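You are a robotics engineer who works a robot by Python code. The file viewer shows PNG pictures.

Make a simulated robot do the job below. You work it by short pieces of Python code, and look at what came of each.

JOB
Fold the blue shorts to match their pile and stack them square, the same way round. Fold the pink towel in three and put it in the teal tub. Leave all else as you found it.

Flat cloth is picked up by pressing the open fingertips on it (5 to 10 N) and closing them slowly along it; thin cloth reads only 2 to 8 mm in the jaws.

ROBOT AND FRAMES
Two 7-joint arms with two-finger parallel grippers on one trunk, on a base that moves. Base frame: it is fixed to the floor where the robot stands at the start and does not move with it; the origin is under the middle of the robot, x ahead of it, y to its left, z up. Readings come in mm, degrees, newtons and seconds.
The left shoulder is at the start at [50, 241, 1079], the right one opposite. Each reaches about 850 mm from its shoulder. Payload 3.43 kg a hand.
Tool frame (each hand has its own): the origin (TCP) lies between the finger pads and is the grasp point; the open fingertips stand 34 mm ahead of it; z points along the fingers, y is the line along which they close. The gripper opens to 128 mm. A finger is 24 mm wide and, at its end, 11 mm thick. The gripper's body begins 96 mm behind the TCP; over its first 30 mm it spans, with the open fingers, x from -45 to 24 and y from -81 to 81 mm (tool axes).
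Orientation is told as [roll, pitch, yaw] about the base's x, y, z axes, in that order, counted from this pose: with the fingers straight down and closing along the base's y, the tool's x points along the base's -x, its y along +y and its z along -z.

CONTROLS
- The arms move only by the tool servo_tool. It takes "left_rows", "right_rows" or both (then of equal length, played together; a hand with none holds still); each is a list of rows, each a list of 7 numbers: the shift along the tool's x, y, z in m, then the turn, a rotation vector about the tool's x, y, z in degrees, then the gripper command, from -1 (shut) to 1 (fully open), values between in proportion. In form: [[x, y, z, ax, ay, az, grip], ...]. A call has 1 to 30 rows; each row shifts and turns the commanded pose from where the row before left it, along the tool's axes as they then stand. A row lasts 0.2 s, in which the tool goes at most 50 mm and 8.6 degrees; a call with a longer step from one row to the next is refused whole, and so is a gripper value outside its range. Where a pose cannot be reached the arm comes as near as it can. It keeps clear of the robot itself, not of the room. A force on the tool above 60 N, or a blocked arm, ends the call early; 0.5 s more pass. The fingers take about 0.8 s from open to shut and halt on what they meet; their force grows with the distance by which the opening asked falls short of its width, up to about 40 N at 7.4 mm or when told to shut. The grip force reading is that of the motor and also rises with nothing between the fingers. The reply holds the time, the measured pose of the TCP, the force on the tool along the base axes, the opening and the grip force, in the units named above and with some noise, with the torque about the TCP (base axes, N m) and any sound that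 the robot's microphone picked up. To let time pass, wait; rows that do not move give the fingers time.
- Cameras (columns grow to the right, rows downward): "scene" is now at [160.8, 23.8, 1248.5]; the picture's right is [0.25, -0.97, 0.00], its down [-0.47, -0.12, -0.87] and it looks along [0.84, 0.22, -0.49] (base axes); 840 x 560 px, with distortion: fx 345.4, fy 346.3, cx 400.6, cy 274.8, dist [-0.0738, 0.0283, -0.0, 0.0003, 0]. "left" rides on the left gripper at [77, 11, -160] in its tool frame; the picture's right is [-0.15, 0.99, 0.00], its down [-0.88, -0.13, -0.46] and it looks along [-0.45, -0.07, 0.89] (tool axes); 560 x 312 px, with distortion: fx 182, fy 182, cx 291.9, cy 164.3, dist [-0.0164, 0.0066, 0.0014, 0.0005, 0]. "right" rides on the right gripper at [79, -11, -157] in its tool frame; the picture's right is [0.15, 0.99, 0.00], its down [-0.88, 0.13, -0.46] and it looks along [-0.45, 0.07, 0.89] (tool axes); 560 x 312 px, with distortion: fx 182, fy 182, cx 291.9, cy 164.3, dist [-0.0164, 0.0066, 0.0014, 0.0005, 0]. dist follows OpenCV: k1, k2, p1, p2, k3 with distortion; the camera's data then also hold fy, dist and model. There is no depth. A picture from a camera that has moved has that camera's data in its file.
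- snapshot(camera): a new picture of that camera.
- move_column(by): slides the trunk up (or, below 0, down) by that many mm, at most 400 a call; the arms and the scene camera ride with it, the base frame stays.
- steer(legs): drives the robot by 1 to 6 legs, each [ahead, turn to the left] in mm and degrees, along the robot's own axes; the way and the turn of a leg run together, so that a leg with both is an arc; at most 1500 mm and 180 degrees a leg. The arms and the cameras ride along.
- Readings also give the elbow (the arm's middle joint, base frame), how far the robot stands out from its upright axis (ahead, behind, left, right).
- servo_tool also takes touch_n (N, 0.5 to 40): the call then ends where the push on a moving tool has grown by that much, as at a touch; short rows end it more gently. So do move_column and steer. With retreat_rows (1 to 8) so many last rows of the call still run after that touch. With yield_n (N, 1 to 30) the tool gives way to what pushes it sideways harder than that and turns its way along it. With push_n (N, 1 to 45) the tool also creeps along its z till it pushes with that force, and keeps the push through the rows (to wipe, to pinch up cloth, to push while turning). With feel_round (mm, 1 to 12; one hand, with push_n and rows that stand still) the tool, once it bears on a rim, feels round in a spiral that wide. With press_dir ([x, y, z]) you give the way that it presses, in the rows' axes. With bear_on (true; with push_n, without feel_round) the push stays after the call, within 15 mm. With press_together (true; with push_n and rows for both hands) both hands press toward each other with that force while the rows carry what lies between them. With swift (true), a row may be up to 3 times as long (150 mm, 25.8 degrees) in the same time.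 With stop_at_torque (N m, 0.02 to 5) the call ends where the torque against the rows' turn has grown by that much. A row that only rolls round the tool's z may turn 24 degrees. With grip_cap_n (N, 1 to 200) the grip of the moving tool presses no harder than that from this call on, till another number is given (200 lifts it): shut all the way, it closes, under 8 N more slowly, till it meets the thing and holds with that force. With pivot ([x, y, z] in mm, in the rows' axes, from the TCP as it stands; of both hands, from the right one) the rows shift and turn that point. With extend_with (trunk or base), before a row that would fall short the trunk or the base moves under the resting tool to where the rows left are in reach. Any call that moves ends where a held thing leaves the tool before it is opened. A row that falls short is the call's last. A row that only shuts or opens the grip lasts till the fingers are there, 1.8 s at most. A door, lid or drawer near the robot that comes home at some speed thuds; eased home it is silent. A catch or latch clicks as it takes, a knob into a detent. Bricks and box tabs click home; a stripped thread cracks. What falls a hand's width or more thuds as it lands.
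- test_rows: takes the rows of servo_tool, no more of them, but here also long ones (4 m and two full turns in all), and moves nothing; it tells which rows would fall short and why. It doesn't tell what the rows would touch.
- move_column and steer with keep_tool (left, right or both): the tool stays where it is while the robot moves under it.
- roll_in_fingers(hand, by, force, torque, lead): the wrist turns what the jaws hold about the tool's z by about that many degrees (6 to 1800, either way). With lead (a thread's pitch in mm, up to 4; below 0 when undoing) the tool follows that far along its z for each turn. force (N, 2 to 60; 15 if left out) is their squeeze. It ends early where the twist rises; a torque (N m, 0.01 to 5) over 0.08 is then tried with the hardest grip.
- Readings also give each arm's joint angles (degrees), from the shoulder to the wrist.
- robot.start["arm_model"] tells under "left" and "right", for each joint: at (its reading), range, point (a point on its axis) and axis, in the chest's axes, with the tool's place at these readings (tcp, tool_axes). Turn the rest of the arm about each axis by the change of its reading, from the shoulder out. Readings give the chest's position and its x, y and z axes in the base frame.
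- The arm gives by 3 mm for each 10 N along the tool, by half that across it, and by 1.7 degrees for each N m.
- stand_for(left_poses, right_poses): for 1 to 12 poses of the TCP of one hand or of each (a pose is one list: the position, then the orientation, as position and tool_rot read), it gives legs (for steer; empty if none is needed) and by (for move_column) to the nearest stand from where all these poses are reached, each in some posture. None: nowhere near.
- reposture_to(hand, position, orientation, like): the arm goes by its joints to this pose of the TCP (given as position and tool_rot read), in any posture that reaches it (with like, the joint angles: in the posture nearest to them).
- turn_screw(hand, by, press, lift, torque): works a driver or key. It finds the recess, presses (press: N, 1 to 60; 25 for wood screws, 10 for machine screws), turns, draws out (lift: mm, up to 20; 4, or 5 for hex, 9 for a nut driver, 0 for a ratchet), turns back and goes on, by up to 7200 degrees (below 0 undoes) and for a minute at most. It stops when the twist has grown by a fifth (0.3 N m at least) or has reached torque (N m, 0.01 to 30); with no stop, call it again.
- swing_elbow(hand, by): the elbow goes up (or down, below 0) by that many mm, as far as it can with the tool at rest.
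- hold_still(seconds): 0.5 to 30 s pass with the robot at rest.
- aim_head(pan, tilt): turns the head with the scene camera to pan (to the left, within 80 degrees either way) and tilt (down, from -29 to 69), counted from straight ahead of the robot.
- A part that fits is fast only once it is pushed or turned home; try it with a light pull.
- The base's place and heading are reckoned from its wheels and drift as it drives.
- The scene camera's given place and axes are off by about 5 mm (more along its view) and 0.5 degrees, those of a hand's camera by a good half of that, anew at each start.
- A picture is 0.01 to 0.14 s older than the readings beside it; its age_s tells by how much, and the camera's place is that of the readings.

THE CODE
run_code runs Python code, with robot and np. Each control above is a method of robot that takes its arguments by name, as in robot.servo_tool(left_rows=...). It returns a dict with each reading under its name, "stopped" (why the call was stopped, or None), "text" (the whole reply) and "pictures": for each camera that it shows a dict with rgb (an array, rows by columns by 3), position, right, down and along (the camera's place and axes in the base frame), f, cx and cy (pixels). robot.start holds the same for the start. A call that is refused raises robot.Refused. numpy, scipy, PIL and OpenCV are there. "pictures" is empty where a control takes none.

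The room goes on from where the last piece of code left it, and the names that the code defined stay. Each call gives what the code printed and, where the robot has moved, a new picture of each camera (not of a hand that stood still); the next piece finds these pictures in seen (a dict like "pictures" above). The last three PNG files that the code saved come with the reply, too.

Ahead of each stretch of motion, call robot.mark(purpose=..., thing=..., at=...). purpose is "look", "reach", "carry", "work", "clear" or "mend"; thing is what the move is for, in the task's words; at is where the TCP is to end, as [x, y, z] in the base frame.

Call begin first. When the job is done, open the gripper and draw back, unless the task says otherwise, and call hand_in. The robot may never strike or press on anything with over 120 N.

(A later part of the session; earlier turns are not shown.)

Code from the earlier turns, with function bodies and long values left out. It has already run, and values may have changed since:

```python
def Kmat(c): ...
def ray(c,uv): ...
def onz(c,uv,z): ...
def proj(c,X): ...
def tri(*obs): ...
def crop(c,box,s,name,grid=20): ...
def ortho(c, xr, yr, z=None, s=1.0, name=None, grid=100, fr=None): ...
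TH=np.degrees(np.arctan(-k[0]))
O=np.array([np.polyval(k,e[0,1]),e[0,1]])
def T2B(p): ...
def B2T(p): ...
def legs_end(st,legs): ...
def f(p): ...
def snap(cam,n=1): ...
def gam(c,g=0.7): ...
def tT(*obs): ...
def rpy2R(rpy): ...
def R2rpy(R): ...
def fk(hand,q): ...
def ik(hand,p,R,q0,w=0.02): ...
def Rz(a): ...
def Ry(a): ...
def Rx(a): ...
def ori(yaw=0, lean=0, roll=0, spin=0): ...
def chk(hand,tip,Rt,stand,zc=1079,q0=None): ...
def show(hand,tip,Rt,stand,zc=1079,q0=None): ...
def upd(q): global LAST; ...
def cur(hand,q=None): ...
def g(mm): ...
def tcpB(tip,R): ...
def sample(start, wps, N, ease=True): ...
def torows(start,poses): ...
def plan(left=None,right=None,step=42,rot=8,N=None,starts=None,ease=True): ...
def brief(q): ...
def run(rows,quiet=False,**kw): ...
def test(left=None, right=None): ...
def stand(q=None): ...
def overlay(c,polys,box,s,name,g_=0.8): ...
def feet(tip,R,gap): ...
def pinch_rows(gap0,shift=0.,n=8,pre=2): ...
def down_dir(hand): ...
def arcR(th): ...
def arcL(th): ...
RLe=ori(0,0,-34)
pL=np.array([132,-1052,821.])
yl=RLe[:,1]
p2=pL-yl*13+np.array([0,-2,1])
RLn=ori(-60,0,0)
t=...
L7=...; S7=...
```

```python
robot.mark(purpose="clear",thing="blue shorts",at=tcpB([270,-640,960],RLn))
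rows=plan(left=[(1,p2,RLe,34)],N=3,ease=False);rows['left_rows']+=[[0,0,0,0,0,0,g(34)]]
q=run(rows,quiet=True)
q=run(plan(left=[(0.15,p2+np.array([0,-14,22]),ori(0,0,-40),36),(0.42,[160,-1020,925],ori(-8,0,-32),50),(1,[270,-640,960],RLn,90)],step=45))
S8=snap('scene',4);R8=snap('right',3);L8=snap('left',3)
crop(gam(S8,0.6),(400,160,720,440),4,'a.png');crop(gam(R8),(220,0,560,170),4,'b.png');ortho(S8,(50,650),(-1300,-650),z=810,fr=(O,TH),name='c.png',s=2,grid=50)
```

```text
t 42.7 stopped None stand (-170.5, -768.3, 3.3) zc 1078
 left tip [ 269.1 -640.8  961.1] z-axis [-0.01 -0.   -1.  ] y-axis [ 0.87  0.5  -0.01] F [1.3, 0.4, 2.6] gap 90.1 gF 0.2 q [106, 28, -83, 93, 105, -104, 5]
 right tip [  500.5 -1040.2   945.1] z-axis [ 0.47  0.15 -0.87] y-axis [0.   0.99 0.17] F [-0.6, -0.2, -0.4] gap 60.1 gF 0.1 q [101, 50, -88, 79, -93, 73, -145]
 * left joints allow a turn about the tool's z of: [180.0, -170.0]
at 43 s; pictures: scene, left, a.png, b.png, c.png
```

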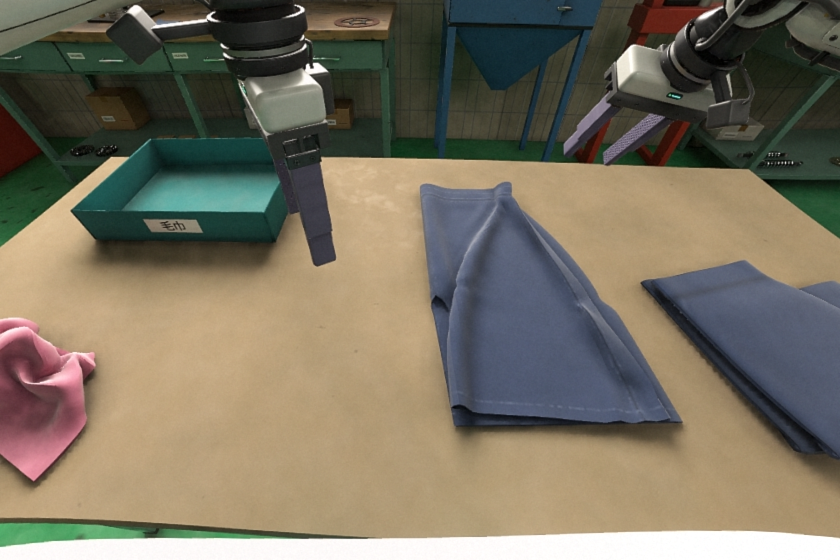

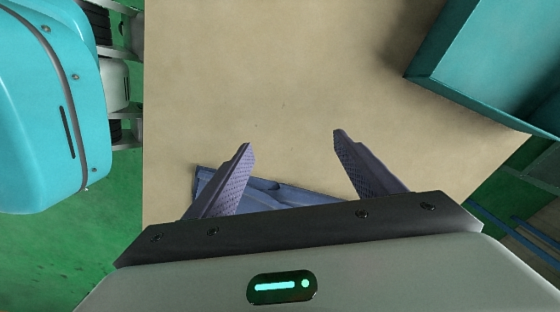

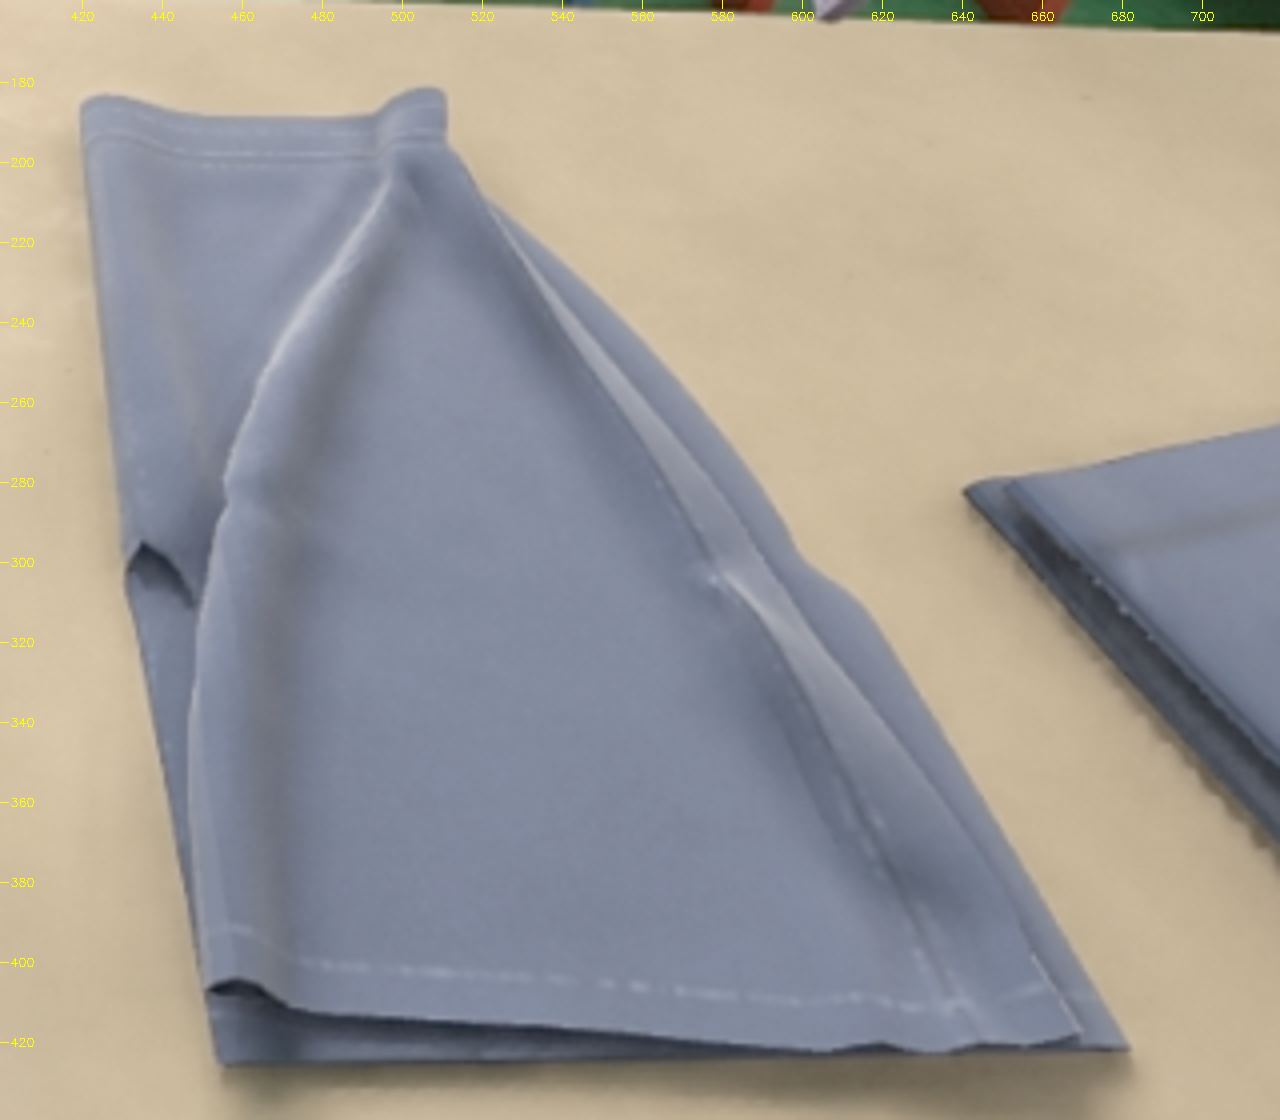

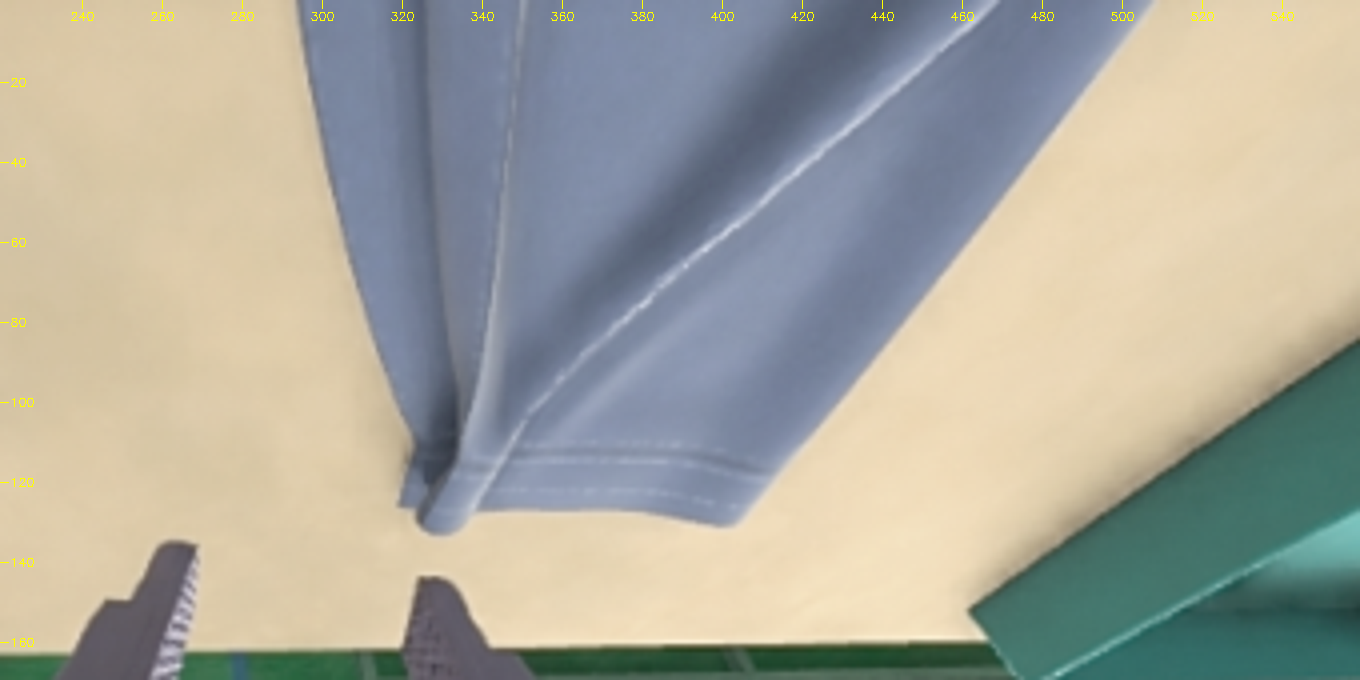

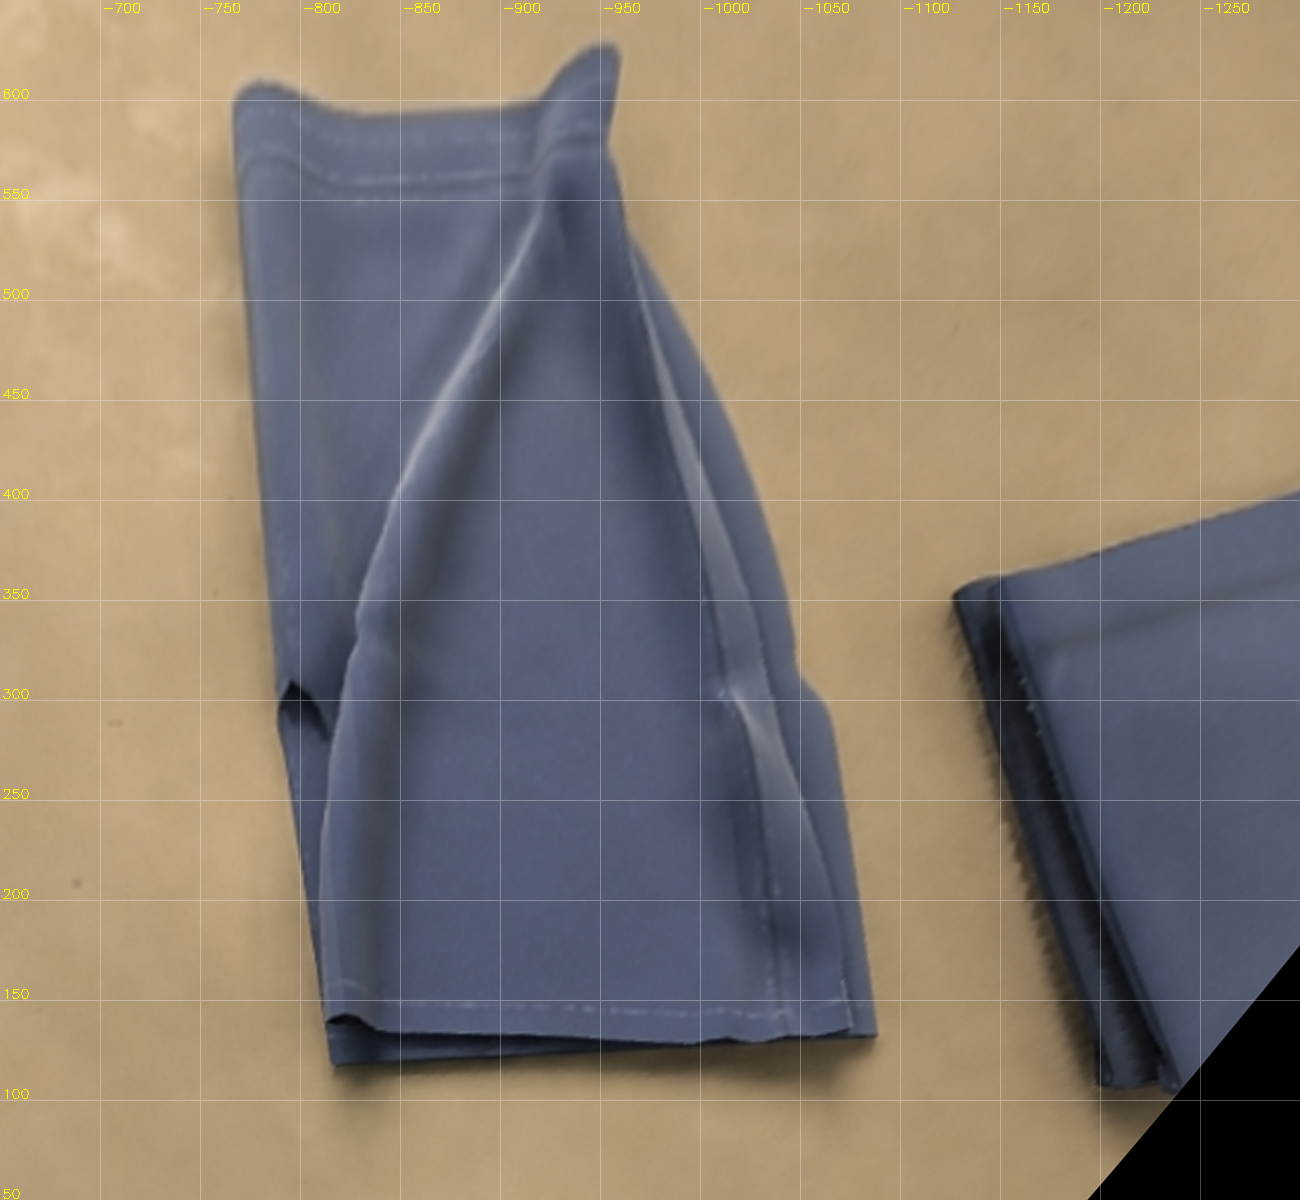

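```python
def curve_tri(cA,ptsA,cB,polyB,zs=np.arange(795,900,0.5)):
    polyB=np.array(polyB,float);dense=np.concatenate([np.linspace(polyB[i],polyB[i+1],60) for i in range(len(polyB)-1)])
    out=[]
    for uv in ptsA:
        X=np.array([onz(cA,uv,z) for z in zs]);p=proj(cB,X)
        d=np.linalg.norm(p[:,None]-dense[None],axis=2).min(1);i=d.argmin();out.append(B2T(X[i]));print(uv,B2T(X[i]).round(0),round(d[i],1))
    return out
print('seam');_=curve_tri(S8,[(522,215),(535,237),(545,252),(555,266)],R8,[(347,0),(346,30),(343.5,60),(339,95),(335,112)])
print('lower edge');_=curve_tri(S8,[(535,221),(550,235),(565,251),(580,270)],R8,[(294,0),(299,28),(307,60),(316,90),(323,110)])
print('pleat');_=curve_tri(S8,[(490,215),(480,230),(470,246),(462,262)],R8,[(468,0),(430,33),(400,58),(370,85),(352,102)])
crop(gam(L8),(180,140,380,230),8,'c.png')
```

```text
seam
(522, 215) [ 488. -954.  830.] 0.2
(535, 237) [ 433. -967.  826.] 0.2
(545, 252) [ 399. -977.  824.] 0.0
(555, 266) [ 384. -996.  807.] 22.6
lower edge
(535, 221) [ 503. -988.  806.] 0.2
(550, 235) [  465. -1008.   804.] 0.1
(565, 251) [  427. -1026.   802.] 0.2
(580, 270) [  389. -1044.   795.] 21.2
pleat
(490, 215) [ 505. -901.  814.] 0.1
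(480, 230) [ 459. -877.  815.] 0.1
(470, 246) [ 407. -854.  824.] 0.2
(462, 262) [ 375. -839.  817.] 6.0
at 43 s; pictures: c.png
```

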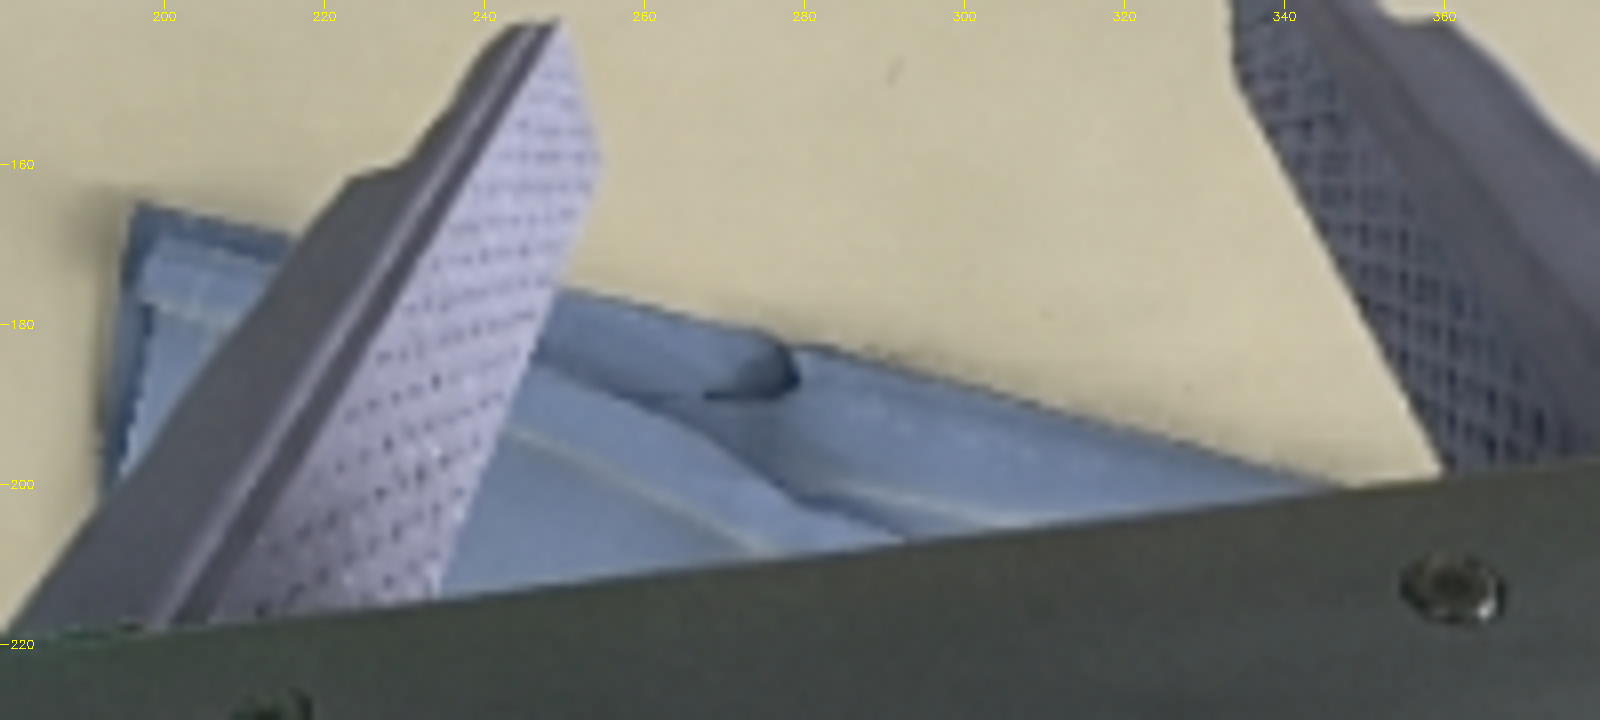

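```python
RS=ori(14,0,0)
robot.mark(purpose="mend",thing="blue shorts",at=tcpB([345,-994,811],RS))
q=run(plan(right=[(1,[345,-995,850],RS,54)]))
R9=snap('right',3)
overlay(R9,feet([345,-995,811],RS,54),(160,20,440,200),5,'a.png')
print('seam');_=curve_tri(S8,[(545,252),(555,266),(565,280),(579,303)],R9,[(300,0),(300,200)])
```

```text
t 44.5 stopped None stand (-170.5, -768.3, 3.3) zc 1079
 left tip [ 269.3 -640.6  961.4] z-axis [-0.  0. -1.] y-axis [ 0.87  0.5  -0.  ] F [1.4, 0.4, 2.3] gap 90.1 gF 0.0 q [106, 28, -83, 93, 105, -104, 5]
 right tip [ 344.6 -995.4  850.3] z-axis [ 0.  0. -1.] y-axis [-0.24  0.97  0.  ] F [-1.9, 0.6, 0.2] gap 54.1 gF 0.1 q [98, 47, -94, 92, -84, 92, -146]
 * right joints allow a turn about the tool's z of: [320.0, -20.0]
seam
(545, 252) [ 381. -968.  841.] 1.7
(555, 266) [ 355. -979.  838.] 0.9
(565, 280) [ 330. -990.  833.] 0.5
(579, 303) [  295. -1005.   823.] 1.3
at 45 s; pictures: scene, right, a.png
```

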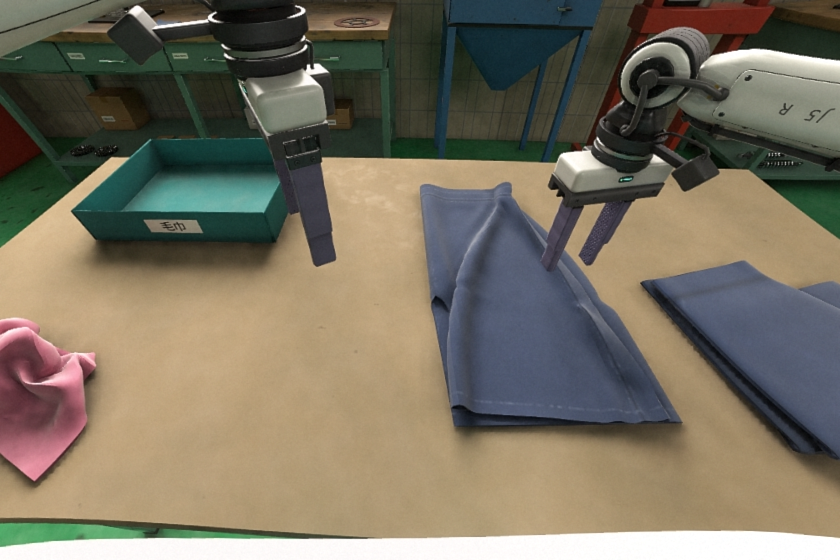

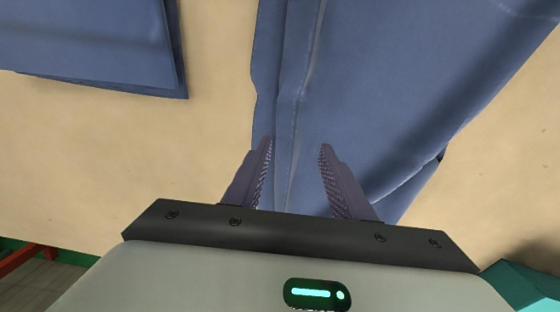

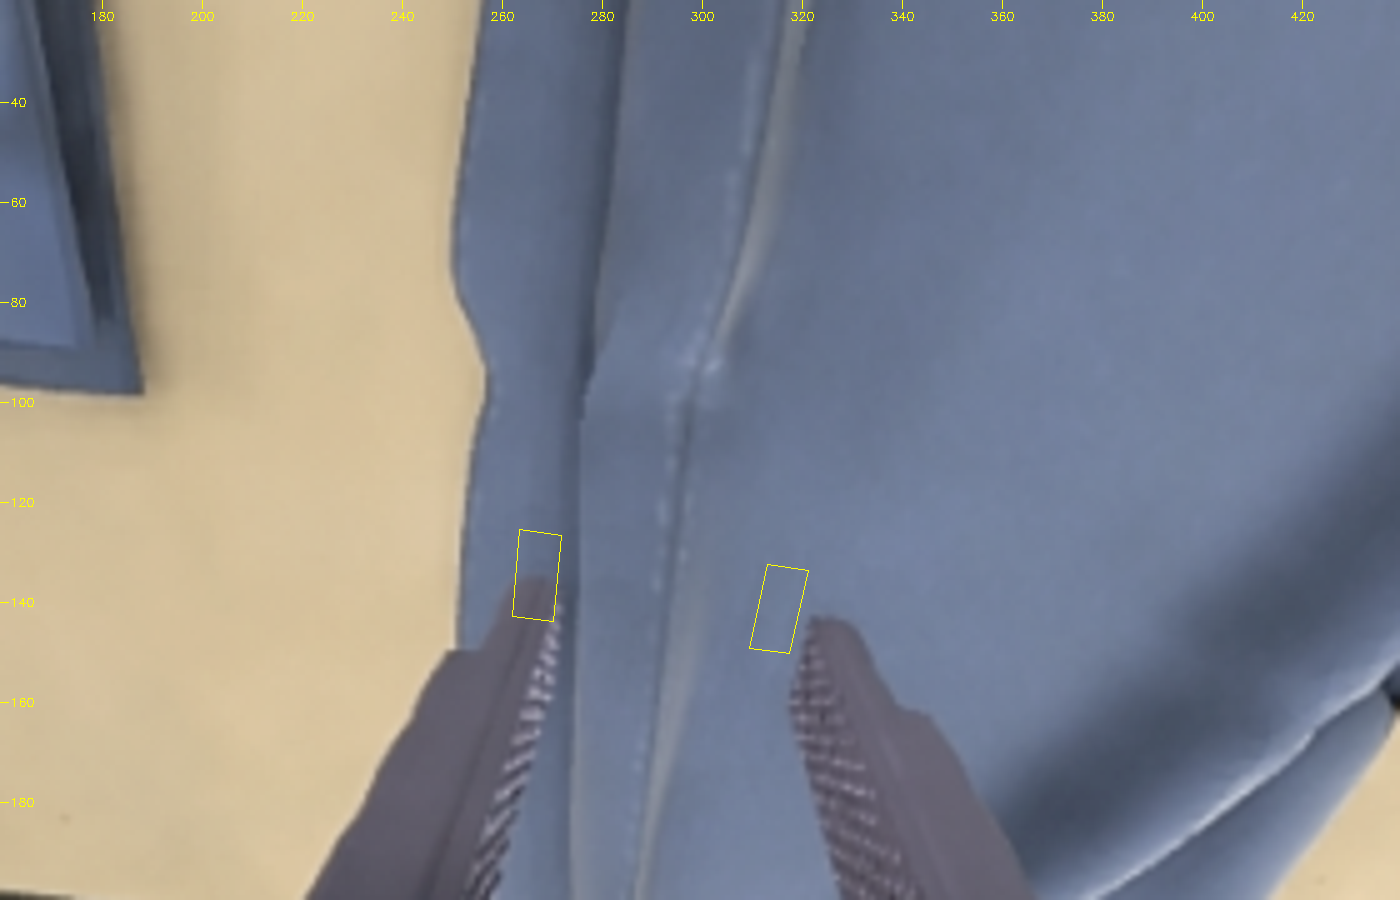

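```python
robot.mark(purpose="mend",thing="blue shorts",at=tcpB([346,-1000,810],RS))
q=run(plan(right=[(1,[346,-1000,810],RS,54)],N=4),quiet=True)
rows=pinch_rows(54,0,n=6,pre=0)+[[0,0,0,0,0,0,-1]]*2
q=run({'right_rows':rows})
R=snap('right',3);crop(gam(R),(160,20,440,200),5,'a.png')
```

```text
t 48.8 stopped None stand (-170.5, -768.3, 3.3) zc 1079
 left tip [ 269.4 -640.6  961.4] z-axis [-0.  0. -1.] y-axis [ 0.87  0.5  -0.  ] F [1.2, 0.0, 2.1] gap 90.1 gF 0.0 q [106, 28, -83, 93, 105, -104, 5]
 right tip [ 345.6 -999.5  809.8] z-axis [-0.01  0.   -1.  ] y-axis [-0.24  0.97  0.  ] F [-3.4, 0.0, -0.2] gap 2.7 gF 15.6 q [94, 47, -95, 92, -87, 88, -147]
 * right joints allow a turn about the tool's z of: [320.0, -20.0]
at 49 s; pictures: scene, right, a.png
```

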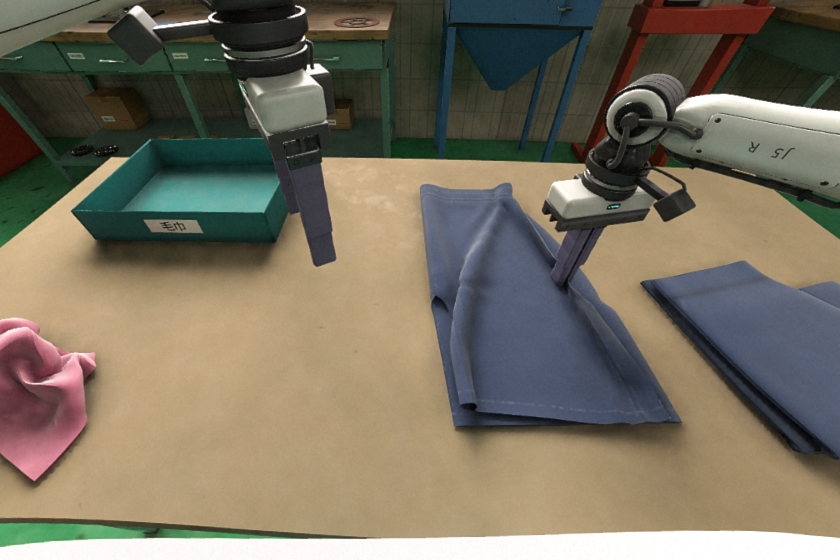

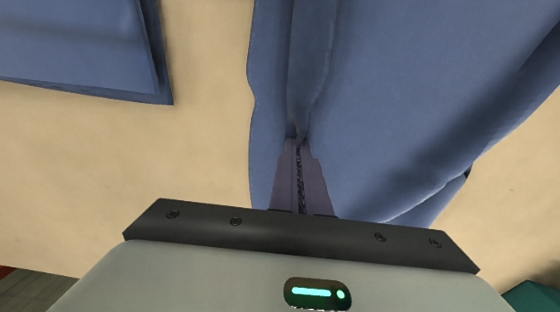

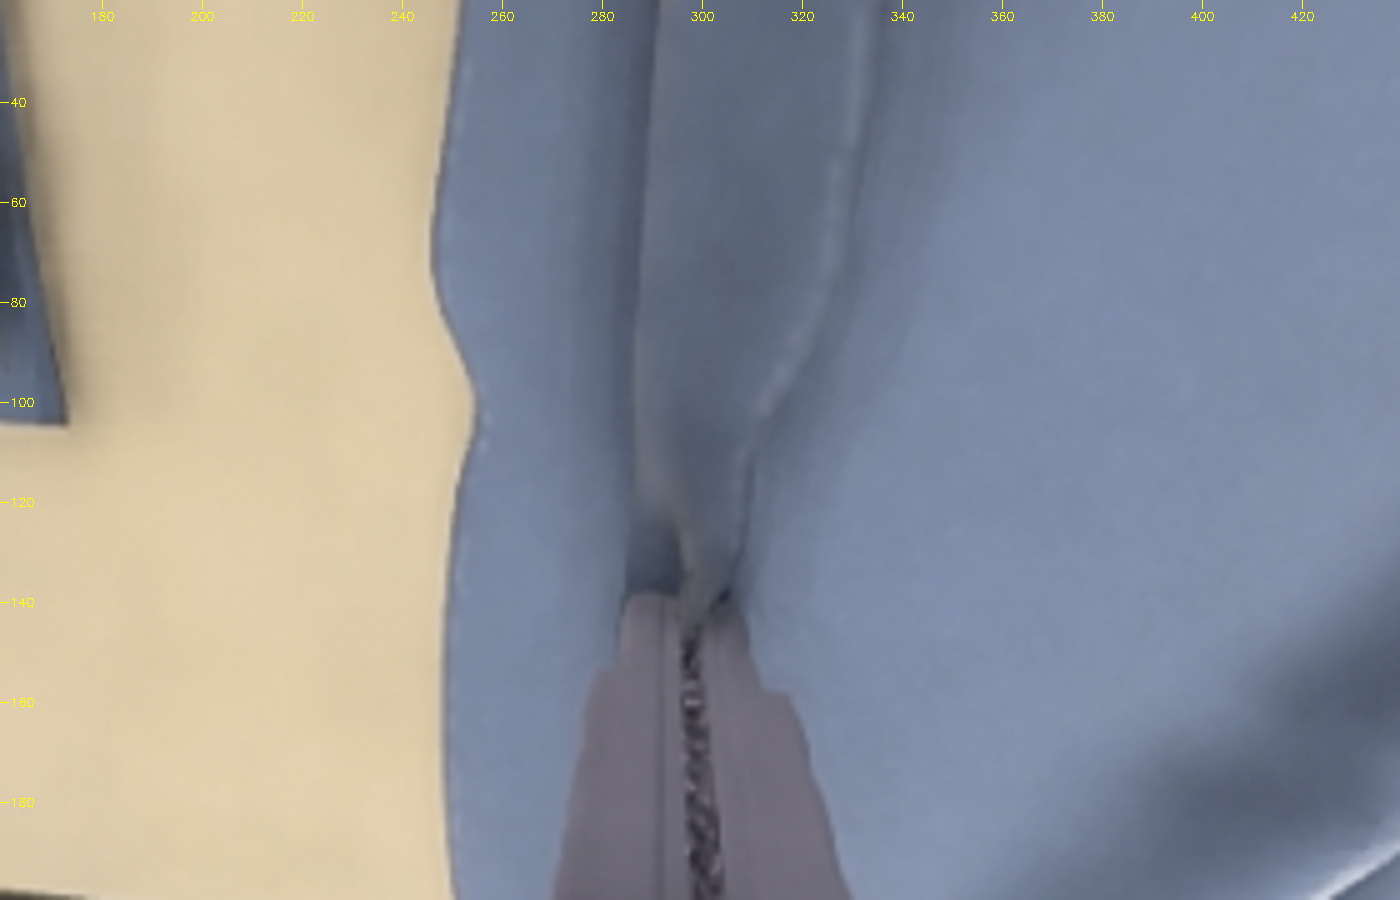

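```python
S10=snap('scene',6);L10=snap('left',4);R10=snap('right',4)
def enh(c,box,s,name,lo=None,hi=None):
    x0,y0,x1,y1=box;a=c['rgb'].astype(float);sub=a[y0:y1,x0:x1]
    m=(sub[...,2]>sub[...,0]+8) if lo is None else None
    if lo is None: lo,hi=np.percentile(sub[m].mean(1),[1,99.7]);lo-=8;hi+=15
    d=dict(c);d['rgb']=np.clip((a-lo)/(hi-lo)*235,0,255).astype(np.uint8);crop(d,box,s,name)
enh(S10,(410,170,700,440),5,'a.png');enh(S8,(410,170,700,440),5,'b.png');enh(R10,(230,0,560,230),4,'c.png')
```

```text
at 49 s; pictures: a.png, b.png, c.png
```

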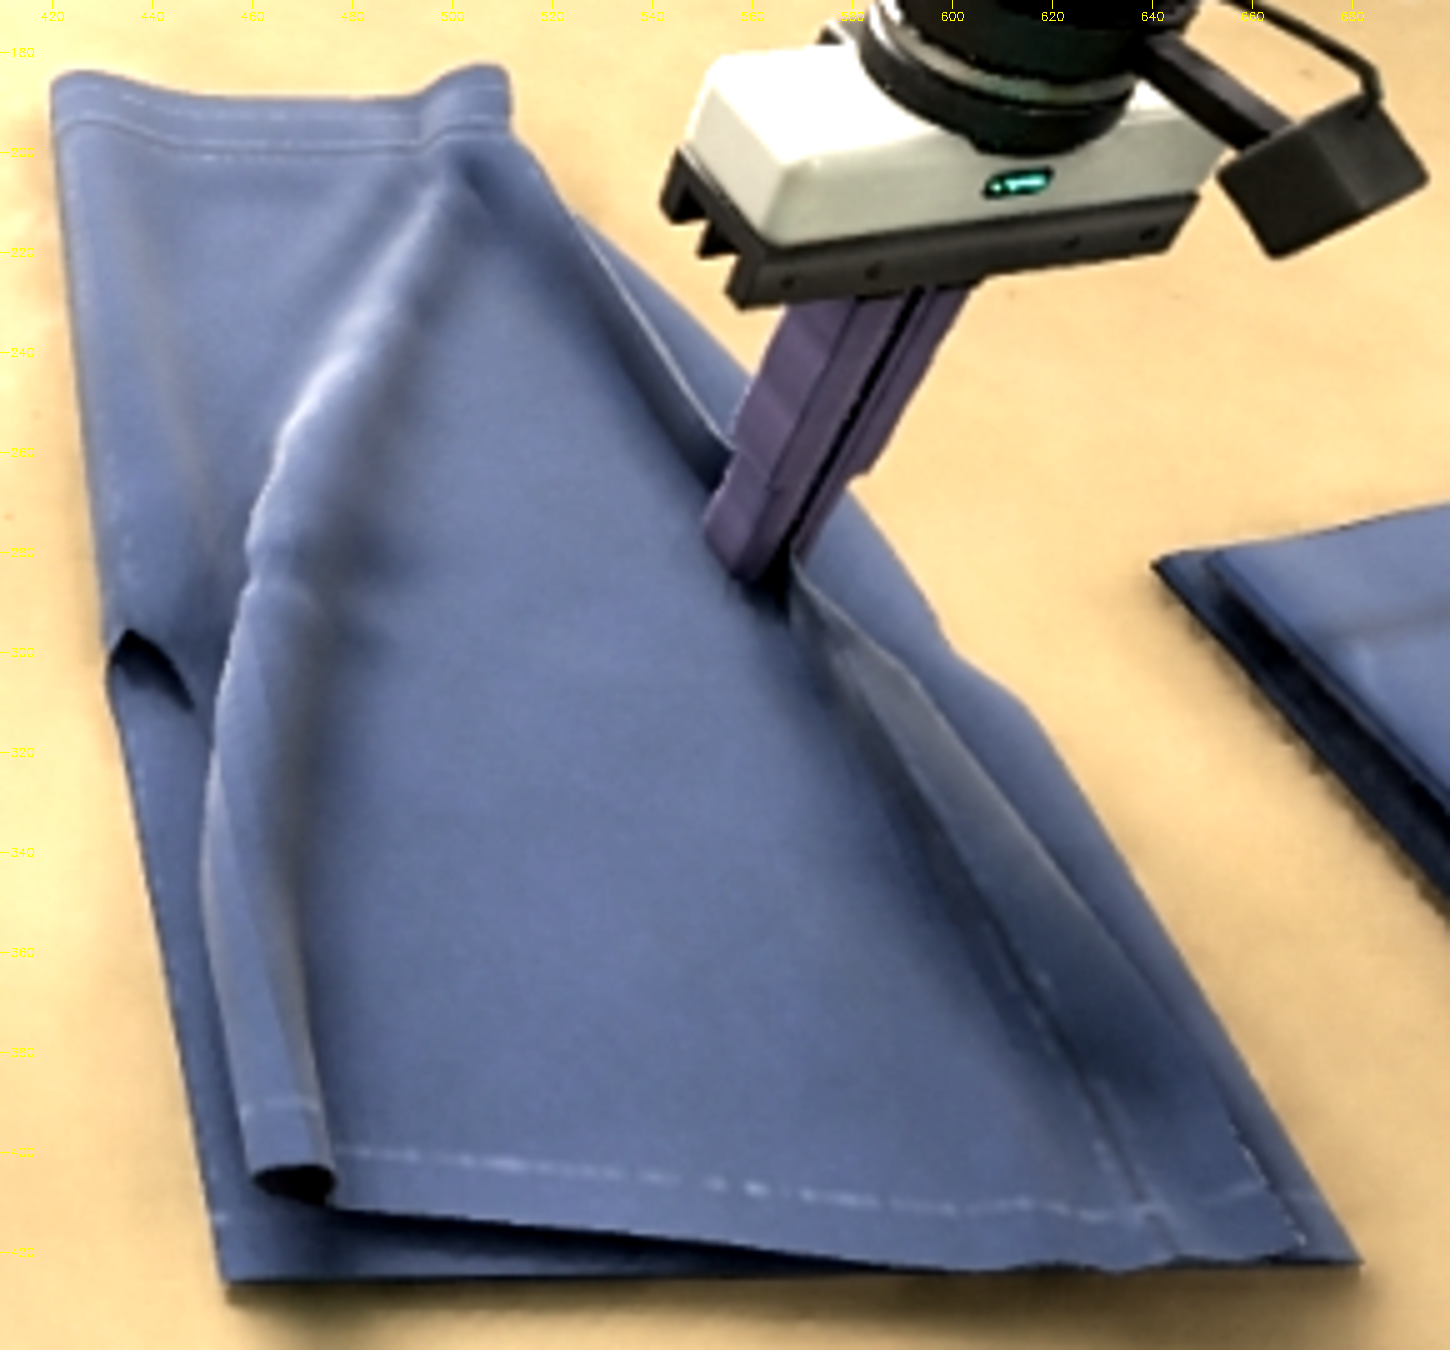

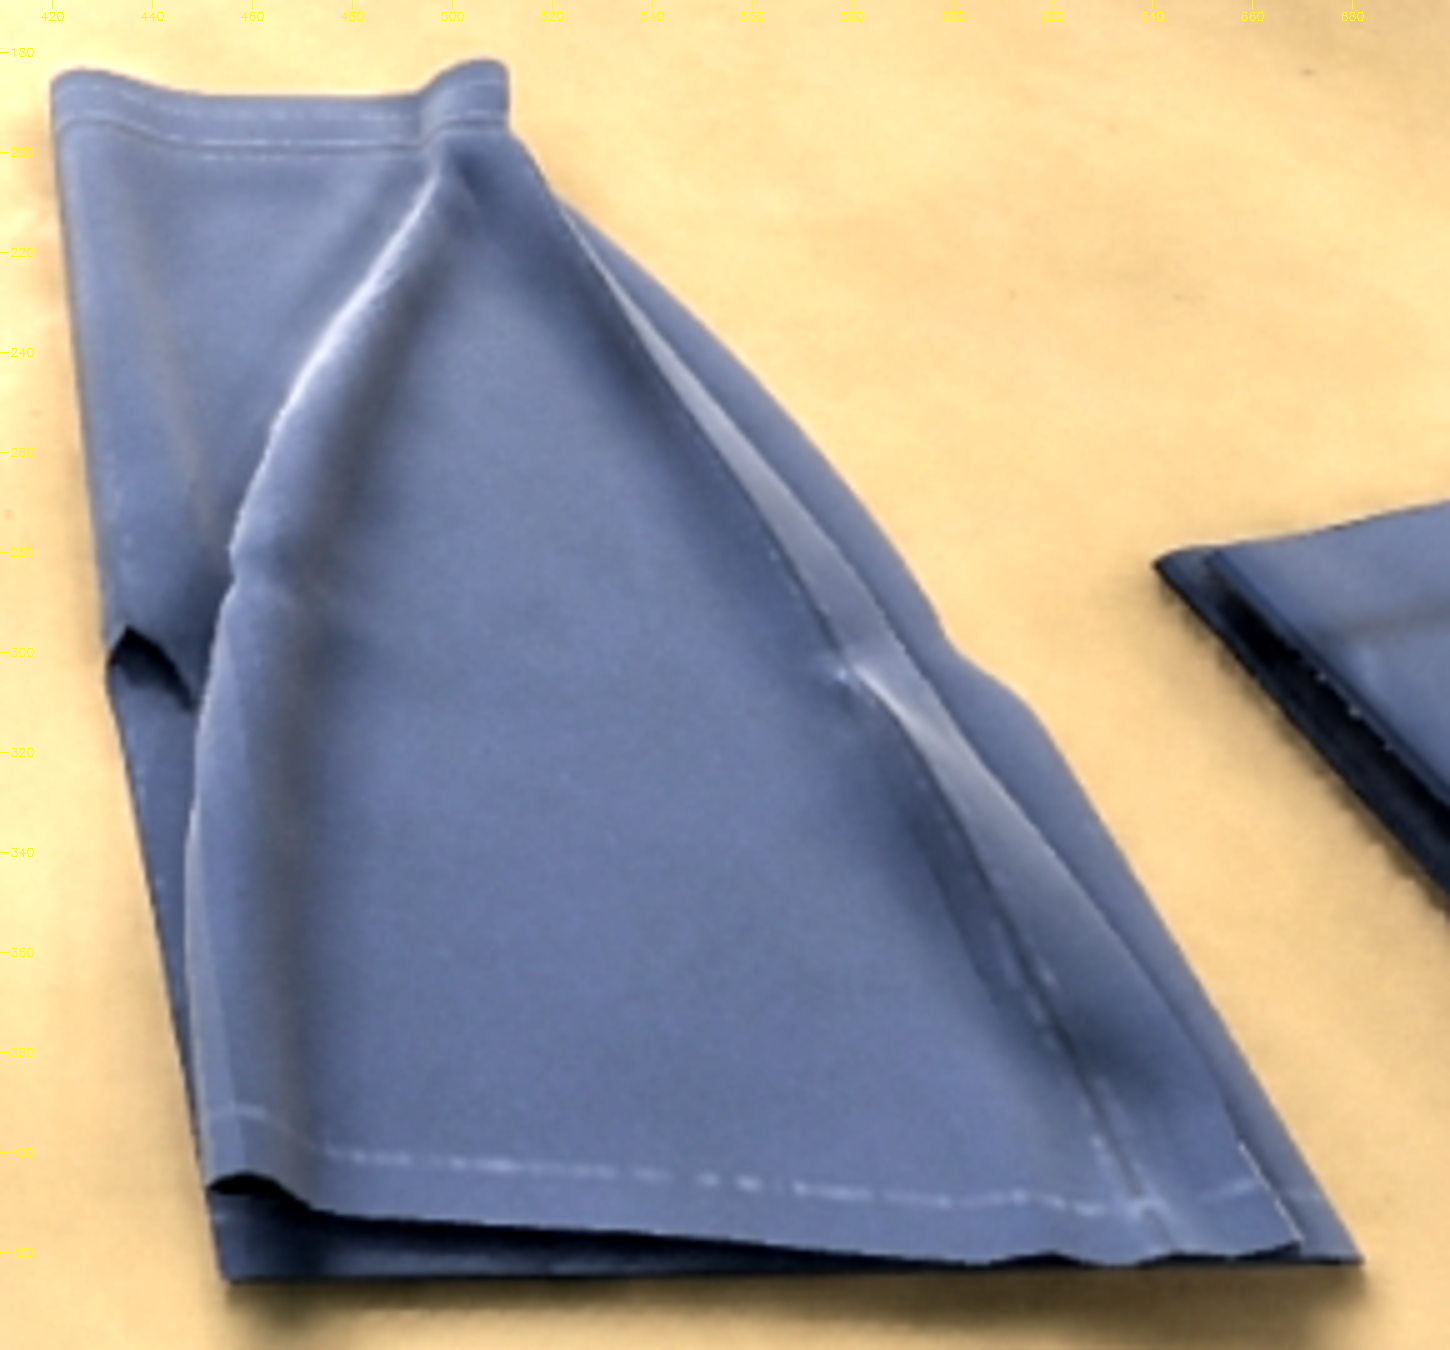

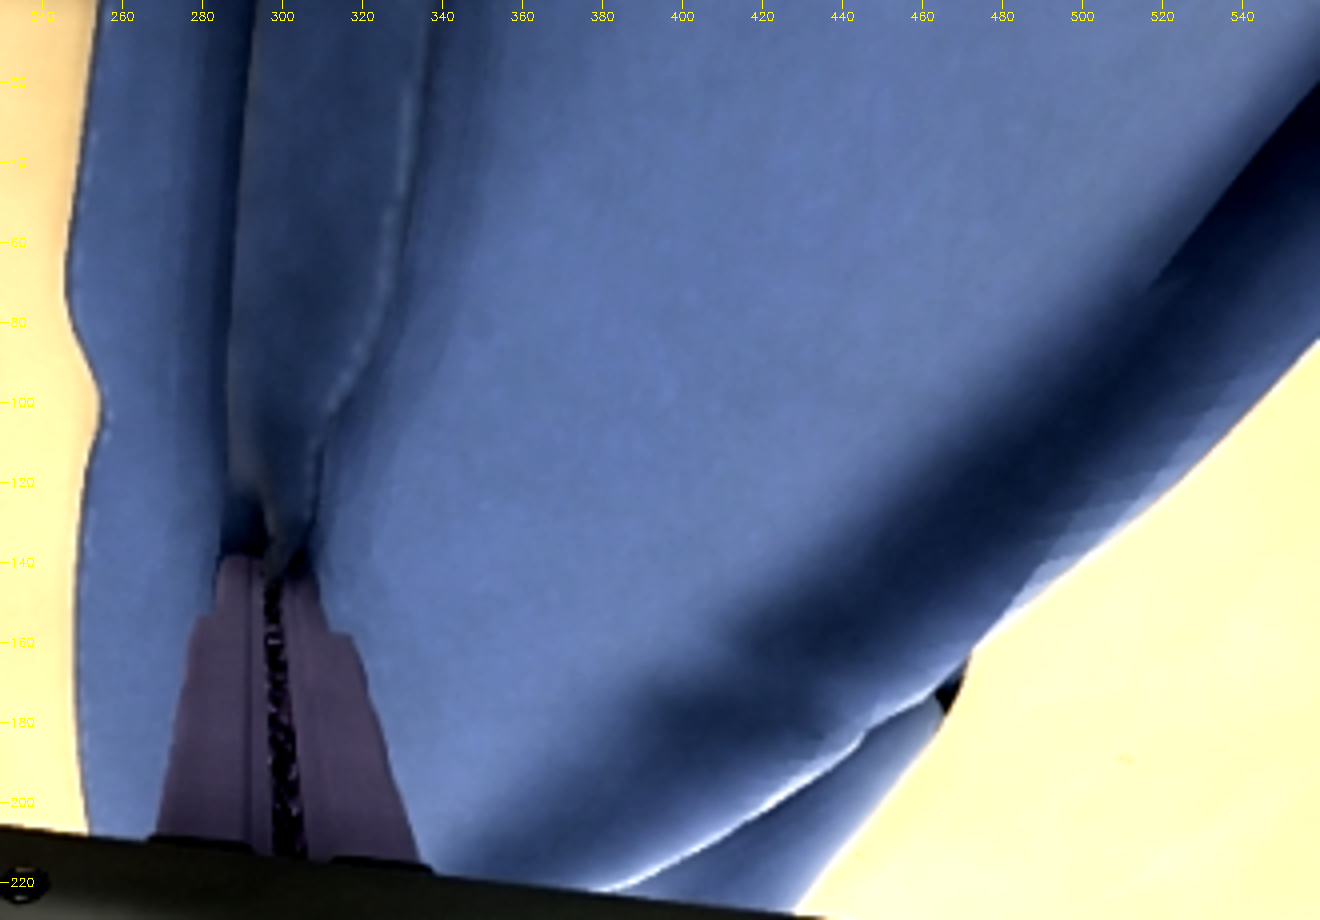

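```python
RLs=ori(3,0,-14,-90);RRs=ori(12,0,10,-90)
pLs=np.array([350,-801,0.]);pRs=np.array([300,-966,0.])
def Z(p,z): return np.array([p[0],p[1],z],float)
test([(Z(pLs,840),RLs),(Z(pLs,808),RLs)],[([340,-998,860],ori(0,0,0)),([310,-985,860],ori(12,0,10,-60))])
test([(Z(pLs,840),RLs),(Z(pLs,808),RLs),(Z(pLs,808),RLs)],[(Z(pRs,860),RRs),(Z(pRs,808),RRs),(Z(pRs,808)+[3,-50,0],RRs)])
show('left',Z(pLs,808),RLs,stand());show('right',Z(pRs,808),RRs,stand())
overlay(S10,feet(Z(pLs,808)+[5,-3,0],RLs,80)+feet(Z(pRs,808)+[5,-3,0],RRs,126),(410,170,700,440),5,'a.png',0.6)
```

```text
every row is in reach
every row is in reach
left [ 350. -801.  808.] st (-170.5, -768.3, 3.3) err 0.0 q [ 87.   7. -87.  69.  93. -79. -29.] elb [360. 258. -15.] wr [518.   3.  -9.] d 525
right [ 300. -966.  808.] st (-170.5, -768.3, 3.3) err 0.0 q [ 85.  54. -85. 102. -85.  86. -51.] elb [ 249. -479.  -14.] wr [ 466. -271.   -5.] d 417
at 49 s; pictures: scene, a.png
```

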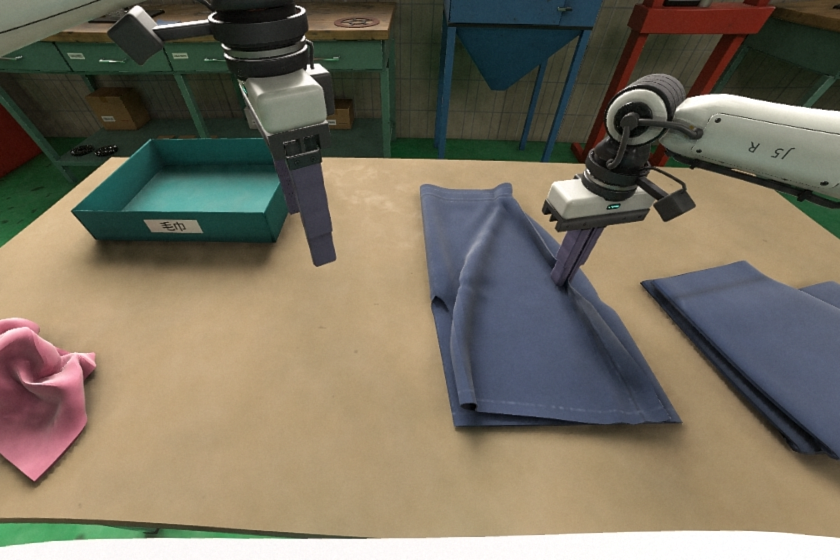

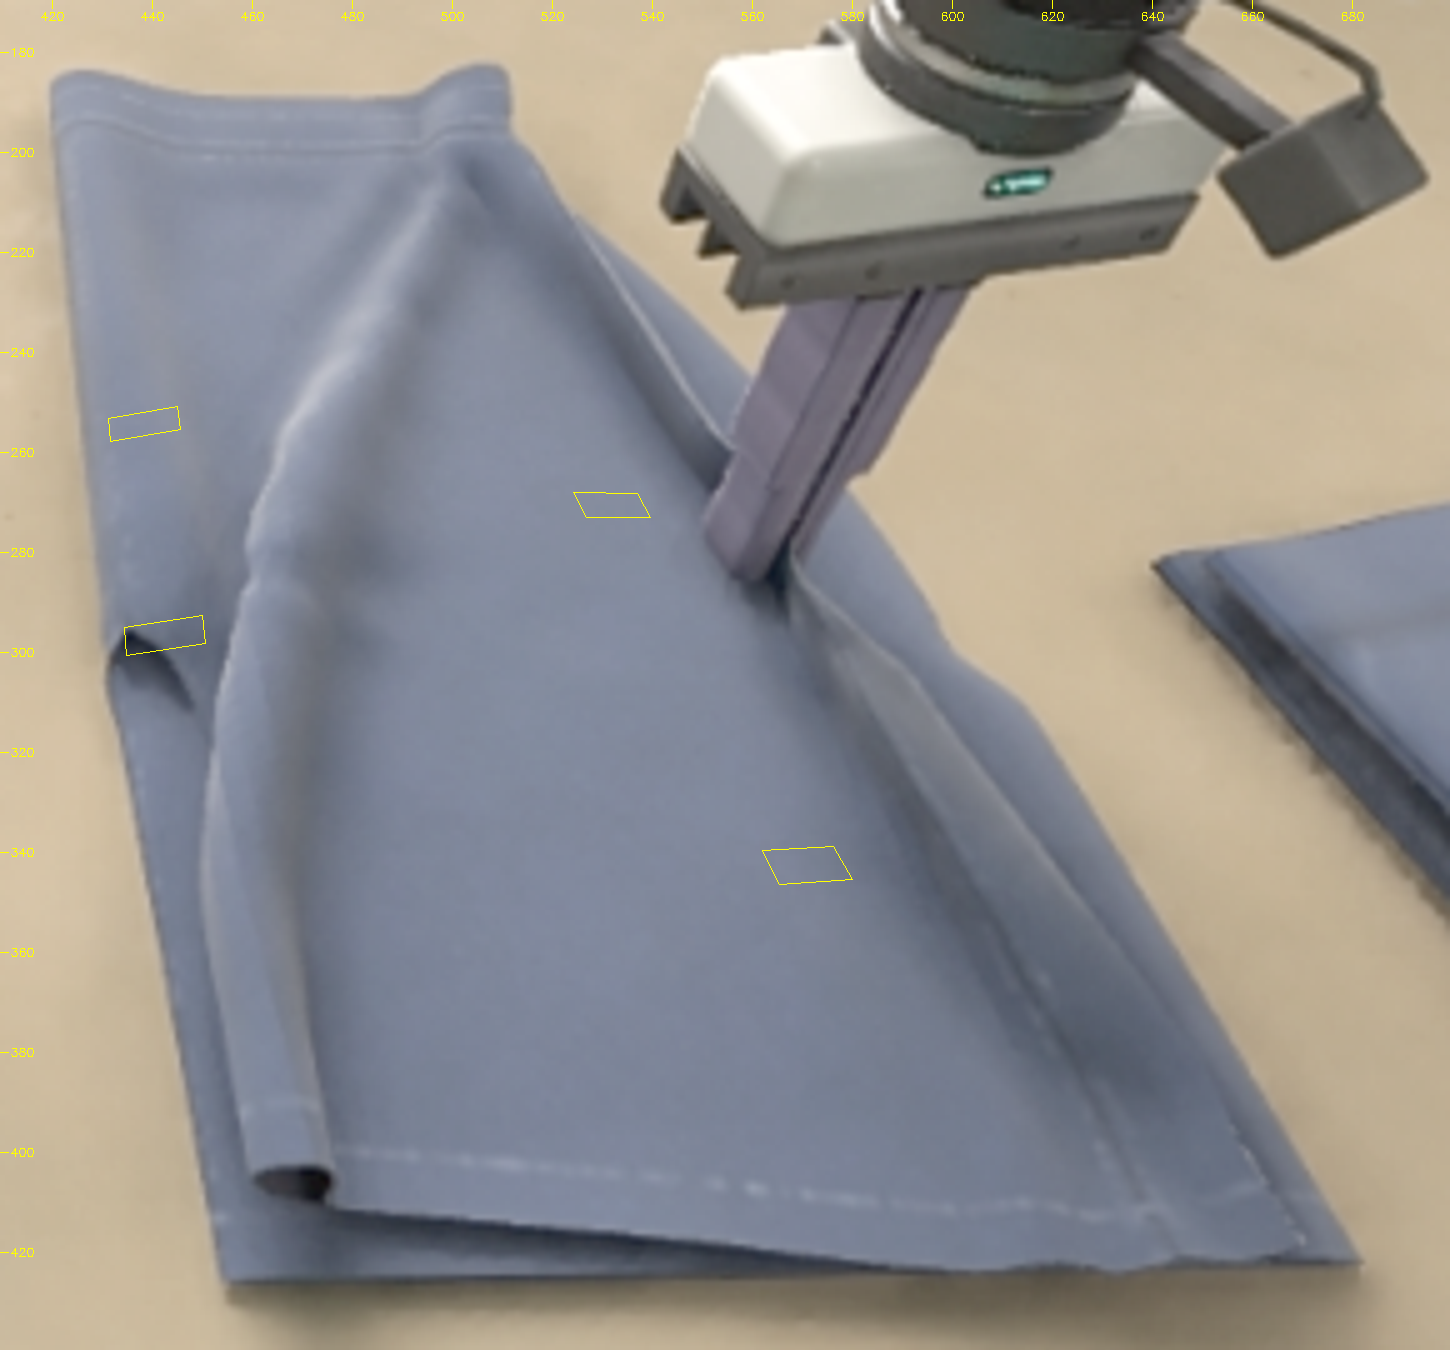

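```python
RLs=ori(3,0,-11,-90);pLs=np.array([352,-809,0.]);pRs=np.array([305,-970,0.])
robot.mark(purpose="mend",thing="blue shorts",at=tcpB(Z(pRs,810),RRs))
q=run({'right_rows':[[0,0,-0.002,0,0,0,g(24)],[0,0,0,0,0,0,g(24)]]},quiet=True)
q=run(plan(left=[(0.7,[335,-780,875],ori(3,0,-9,-85),74),(1,Z(pLs,828),RLs,72)],
           right=[(0.2,[346,-1001,852],ori(14,0,0,-8),30),(0.8,[312,-975,850],ori(12,0,9,-82),120),(1,Z(pRs,830),RRs,126)]),quiet=True)
q=run(plan(left=[(1,Z(pLs,798),RLs,72)],N=8,ease=False),touch_n=7)
q=run({'left_rows':[[0,0,0,0,0,0,g(72)]]*3},push_n=10,press_dir=down_dir('left'),bear_on=True)
```

```text
t 56.3 stopped stopped in row 8 (left hand): the force on the tool changed by as much as was asked; the commanded pose now lies on the row's line, as far along as the tool got stand (-170.5, -768.3, 3.3) zc 1079
 left tip [ 351.1 -809.5  809.6] z-axis [ 0.01 -0.19 -0.98] y-axis [ 1.    0.05 -0.01] F [-1.1, -1.1, 1.7] gap 72.1 gF 0.1 q [88, 3, -87, 65, 93, -82, -29]
 right tip [ 304.  -970.   829.6] z-axis [-0.03  0.16 -0.99] y-axis [0.98 0.2  0.  ] F [-2.5, 0.0, 0.6] gap 125.7 gF 0.1 q [97, 53, -96, 100, -79, 83, -52]
 * left joints allow a turn about the tool's z of: [140.0, -200.0]
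 * stopped in row 8 (left hand): the force on the tool changed by as much as was asked; the commanded pose now lies on the row's line, as far along as the tool got
t 57.1 stopped None stand (-170.5, -768.3, 3.3) zc 1079
 left tip [ 351.2 -809.8  808.1] z-axis [ 0.   -0.19 -0.98] y-axis [ 1.    0.05 -0.01] F [-0.1, -1.1, 8.4] gap 72.1 gF 0.2 q [88, 3, -87, 64, 92, -82, -29]
 right tip [ 304.  -970.   829.9] z-axis [-0.03  0.16 -0.99] y-axis [0.98 0.2  0.  ] F [-2.2, 0.5, 1.1] gap 125.7 gF 0.1 q [97, 53, -96, 100, -79, 83, -52]
 * left joints allow a turn about the tool's z of: [140.0, -200.0]
at 57 s; pictures: scene, right, left
```

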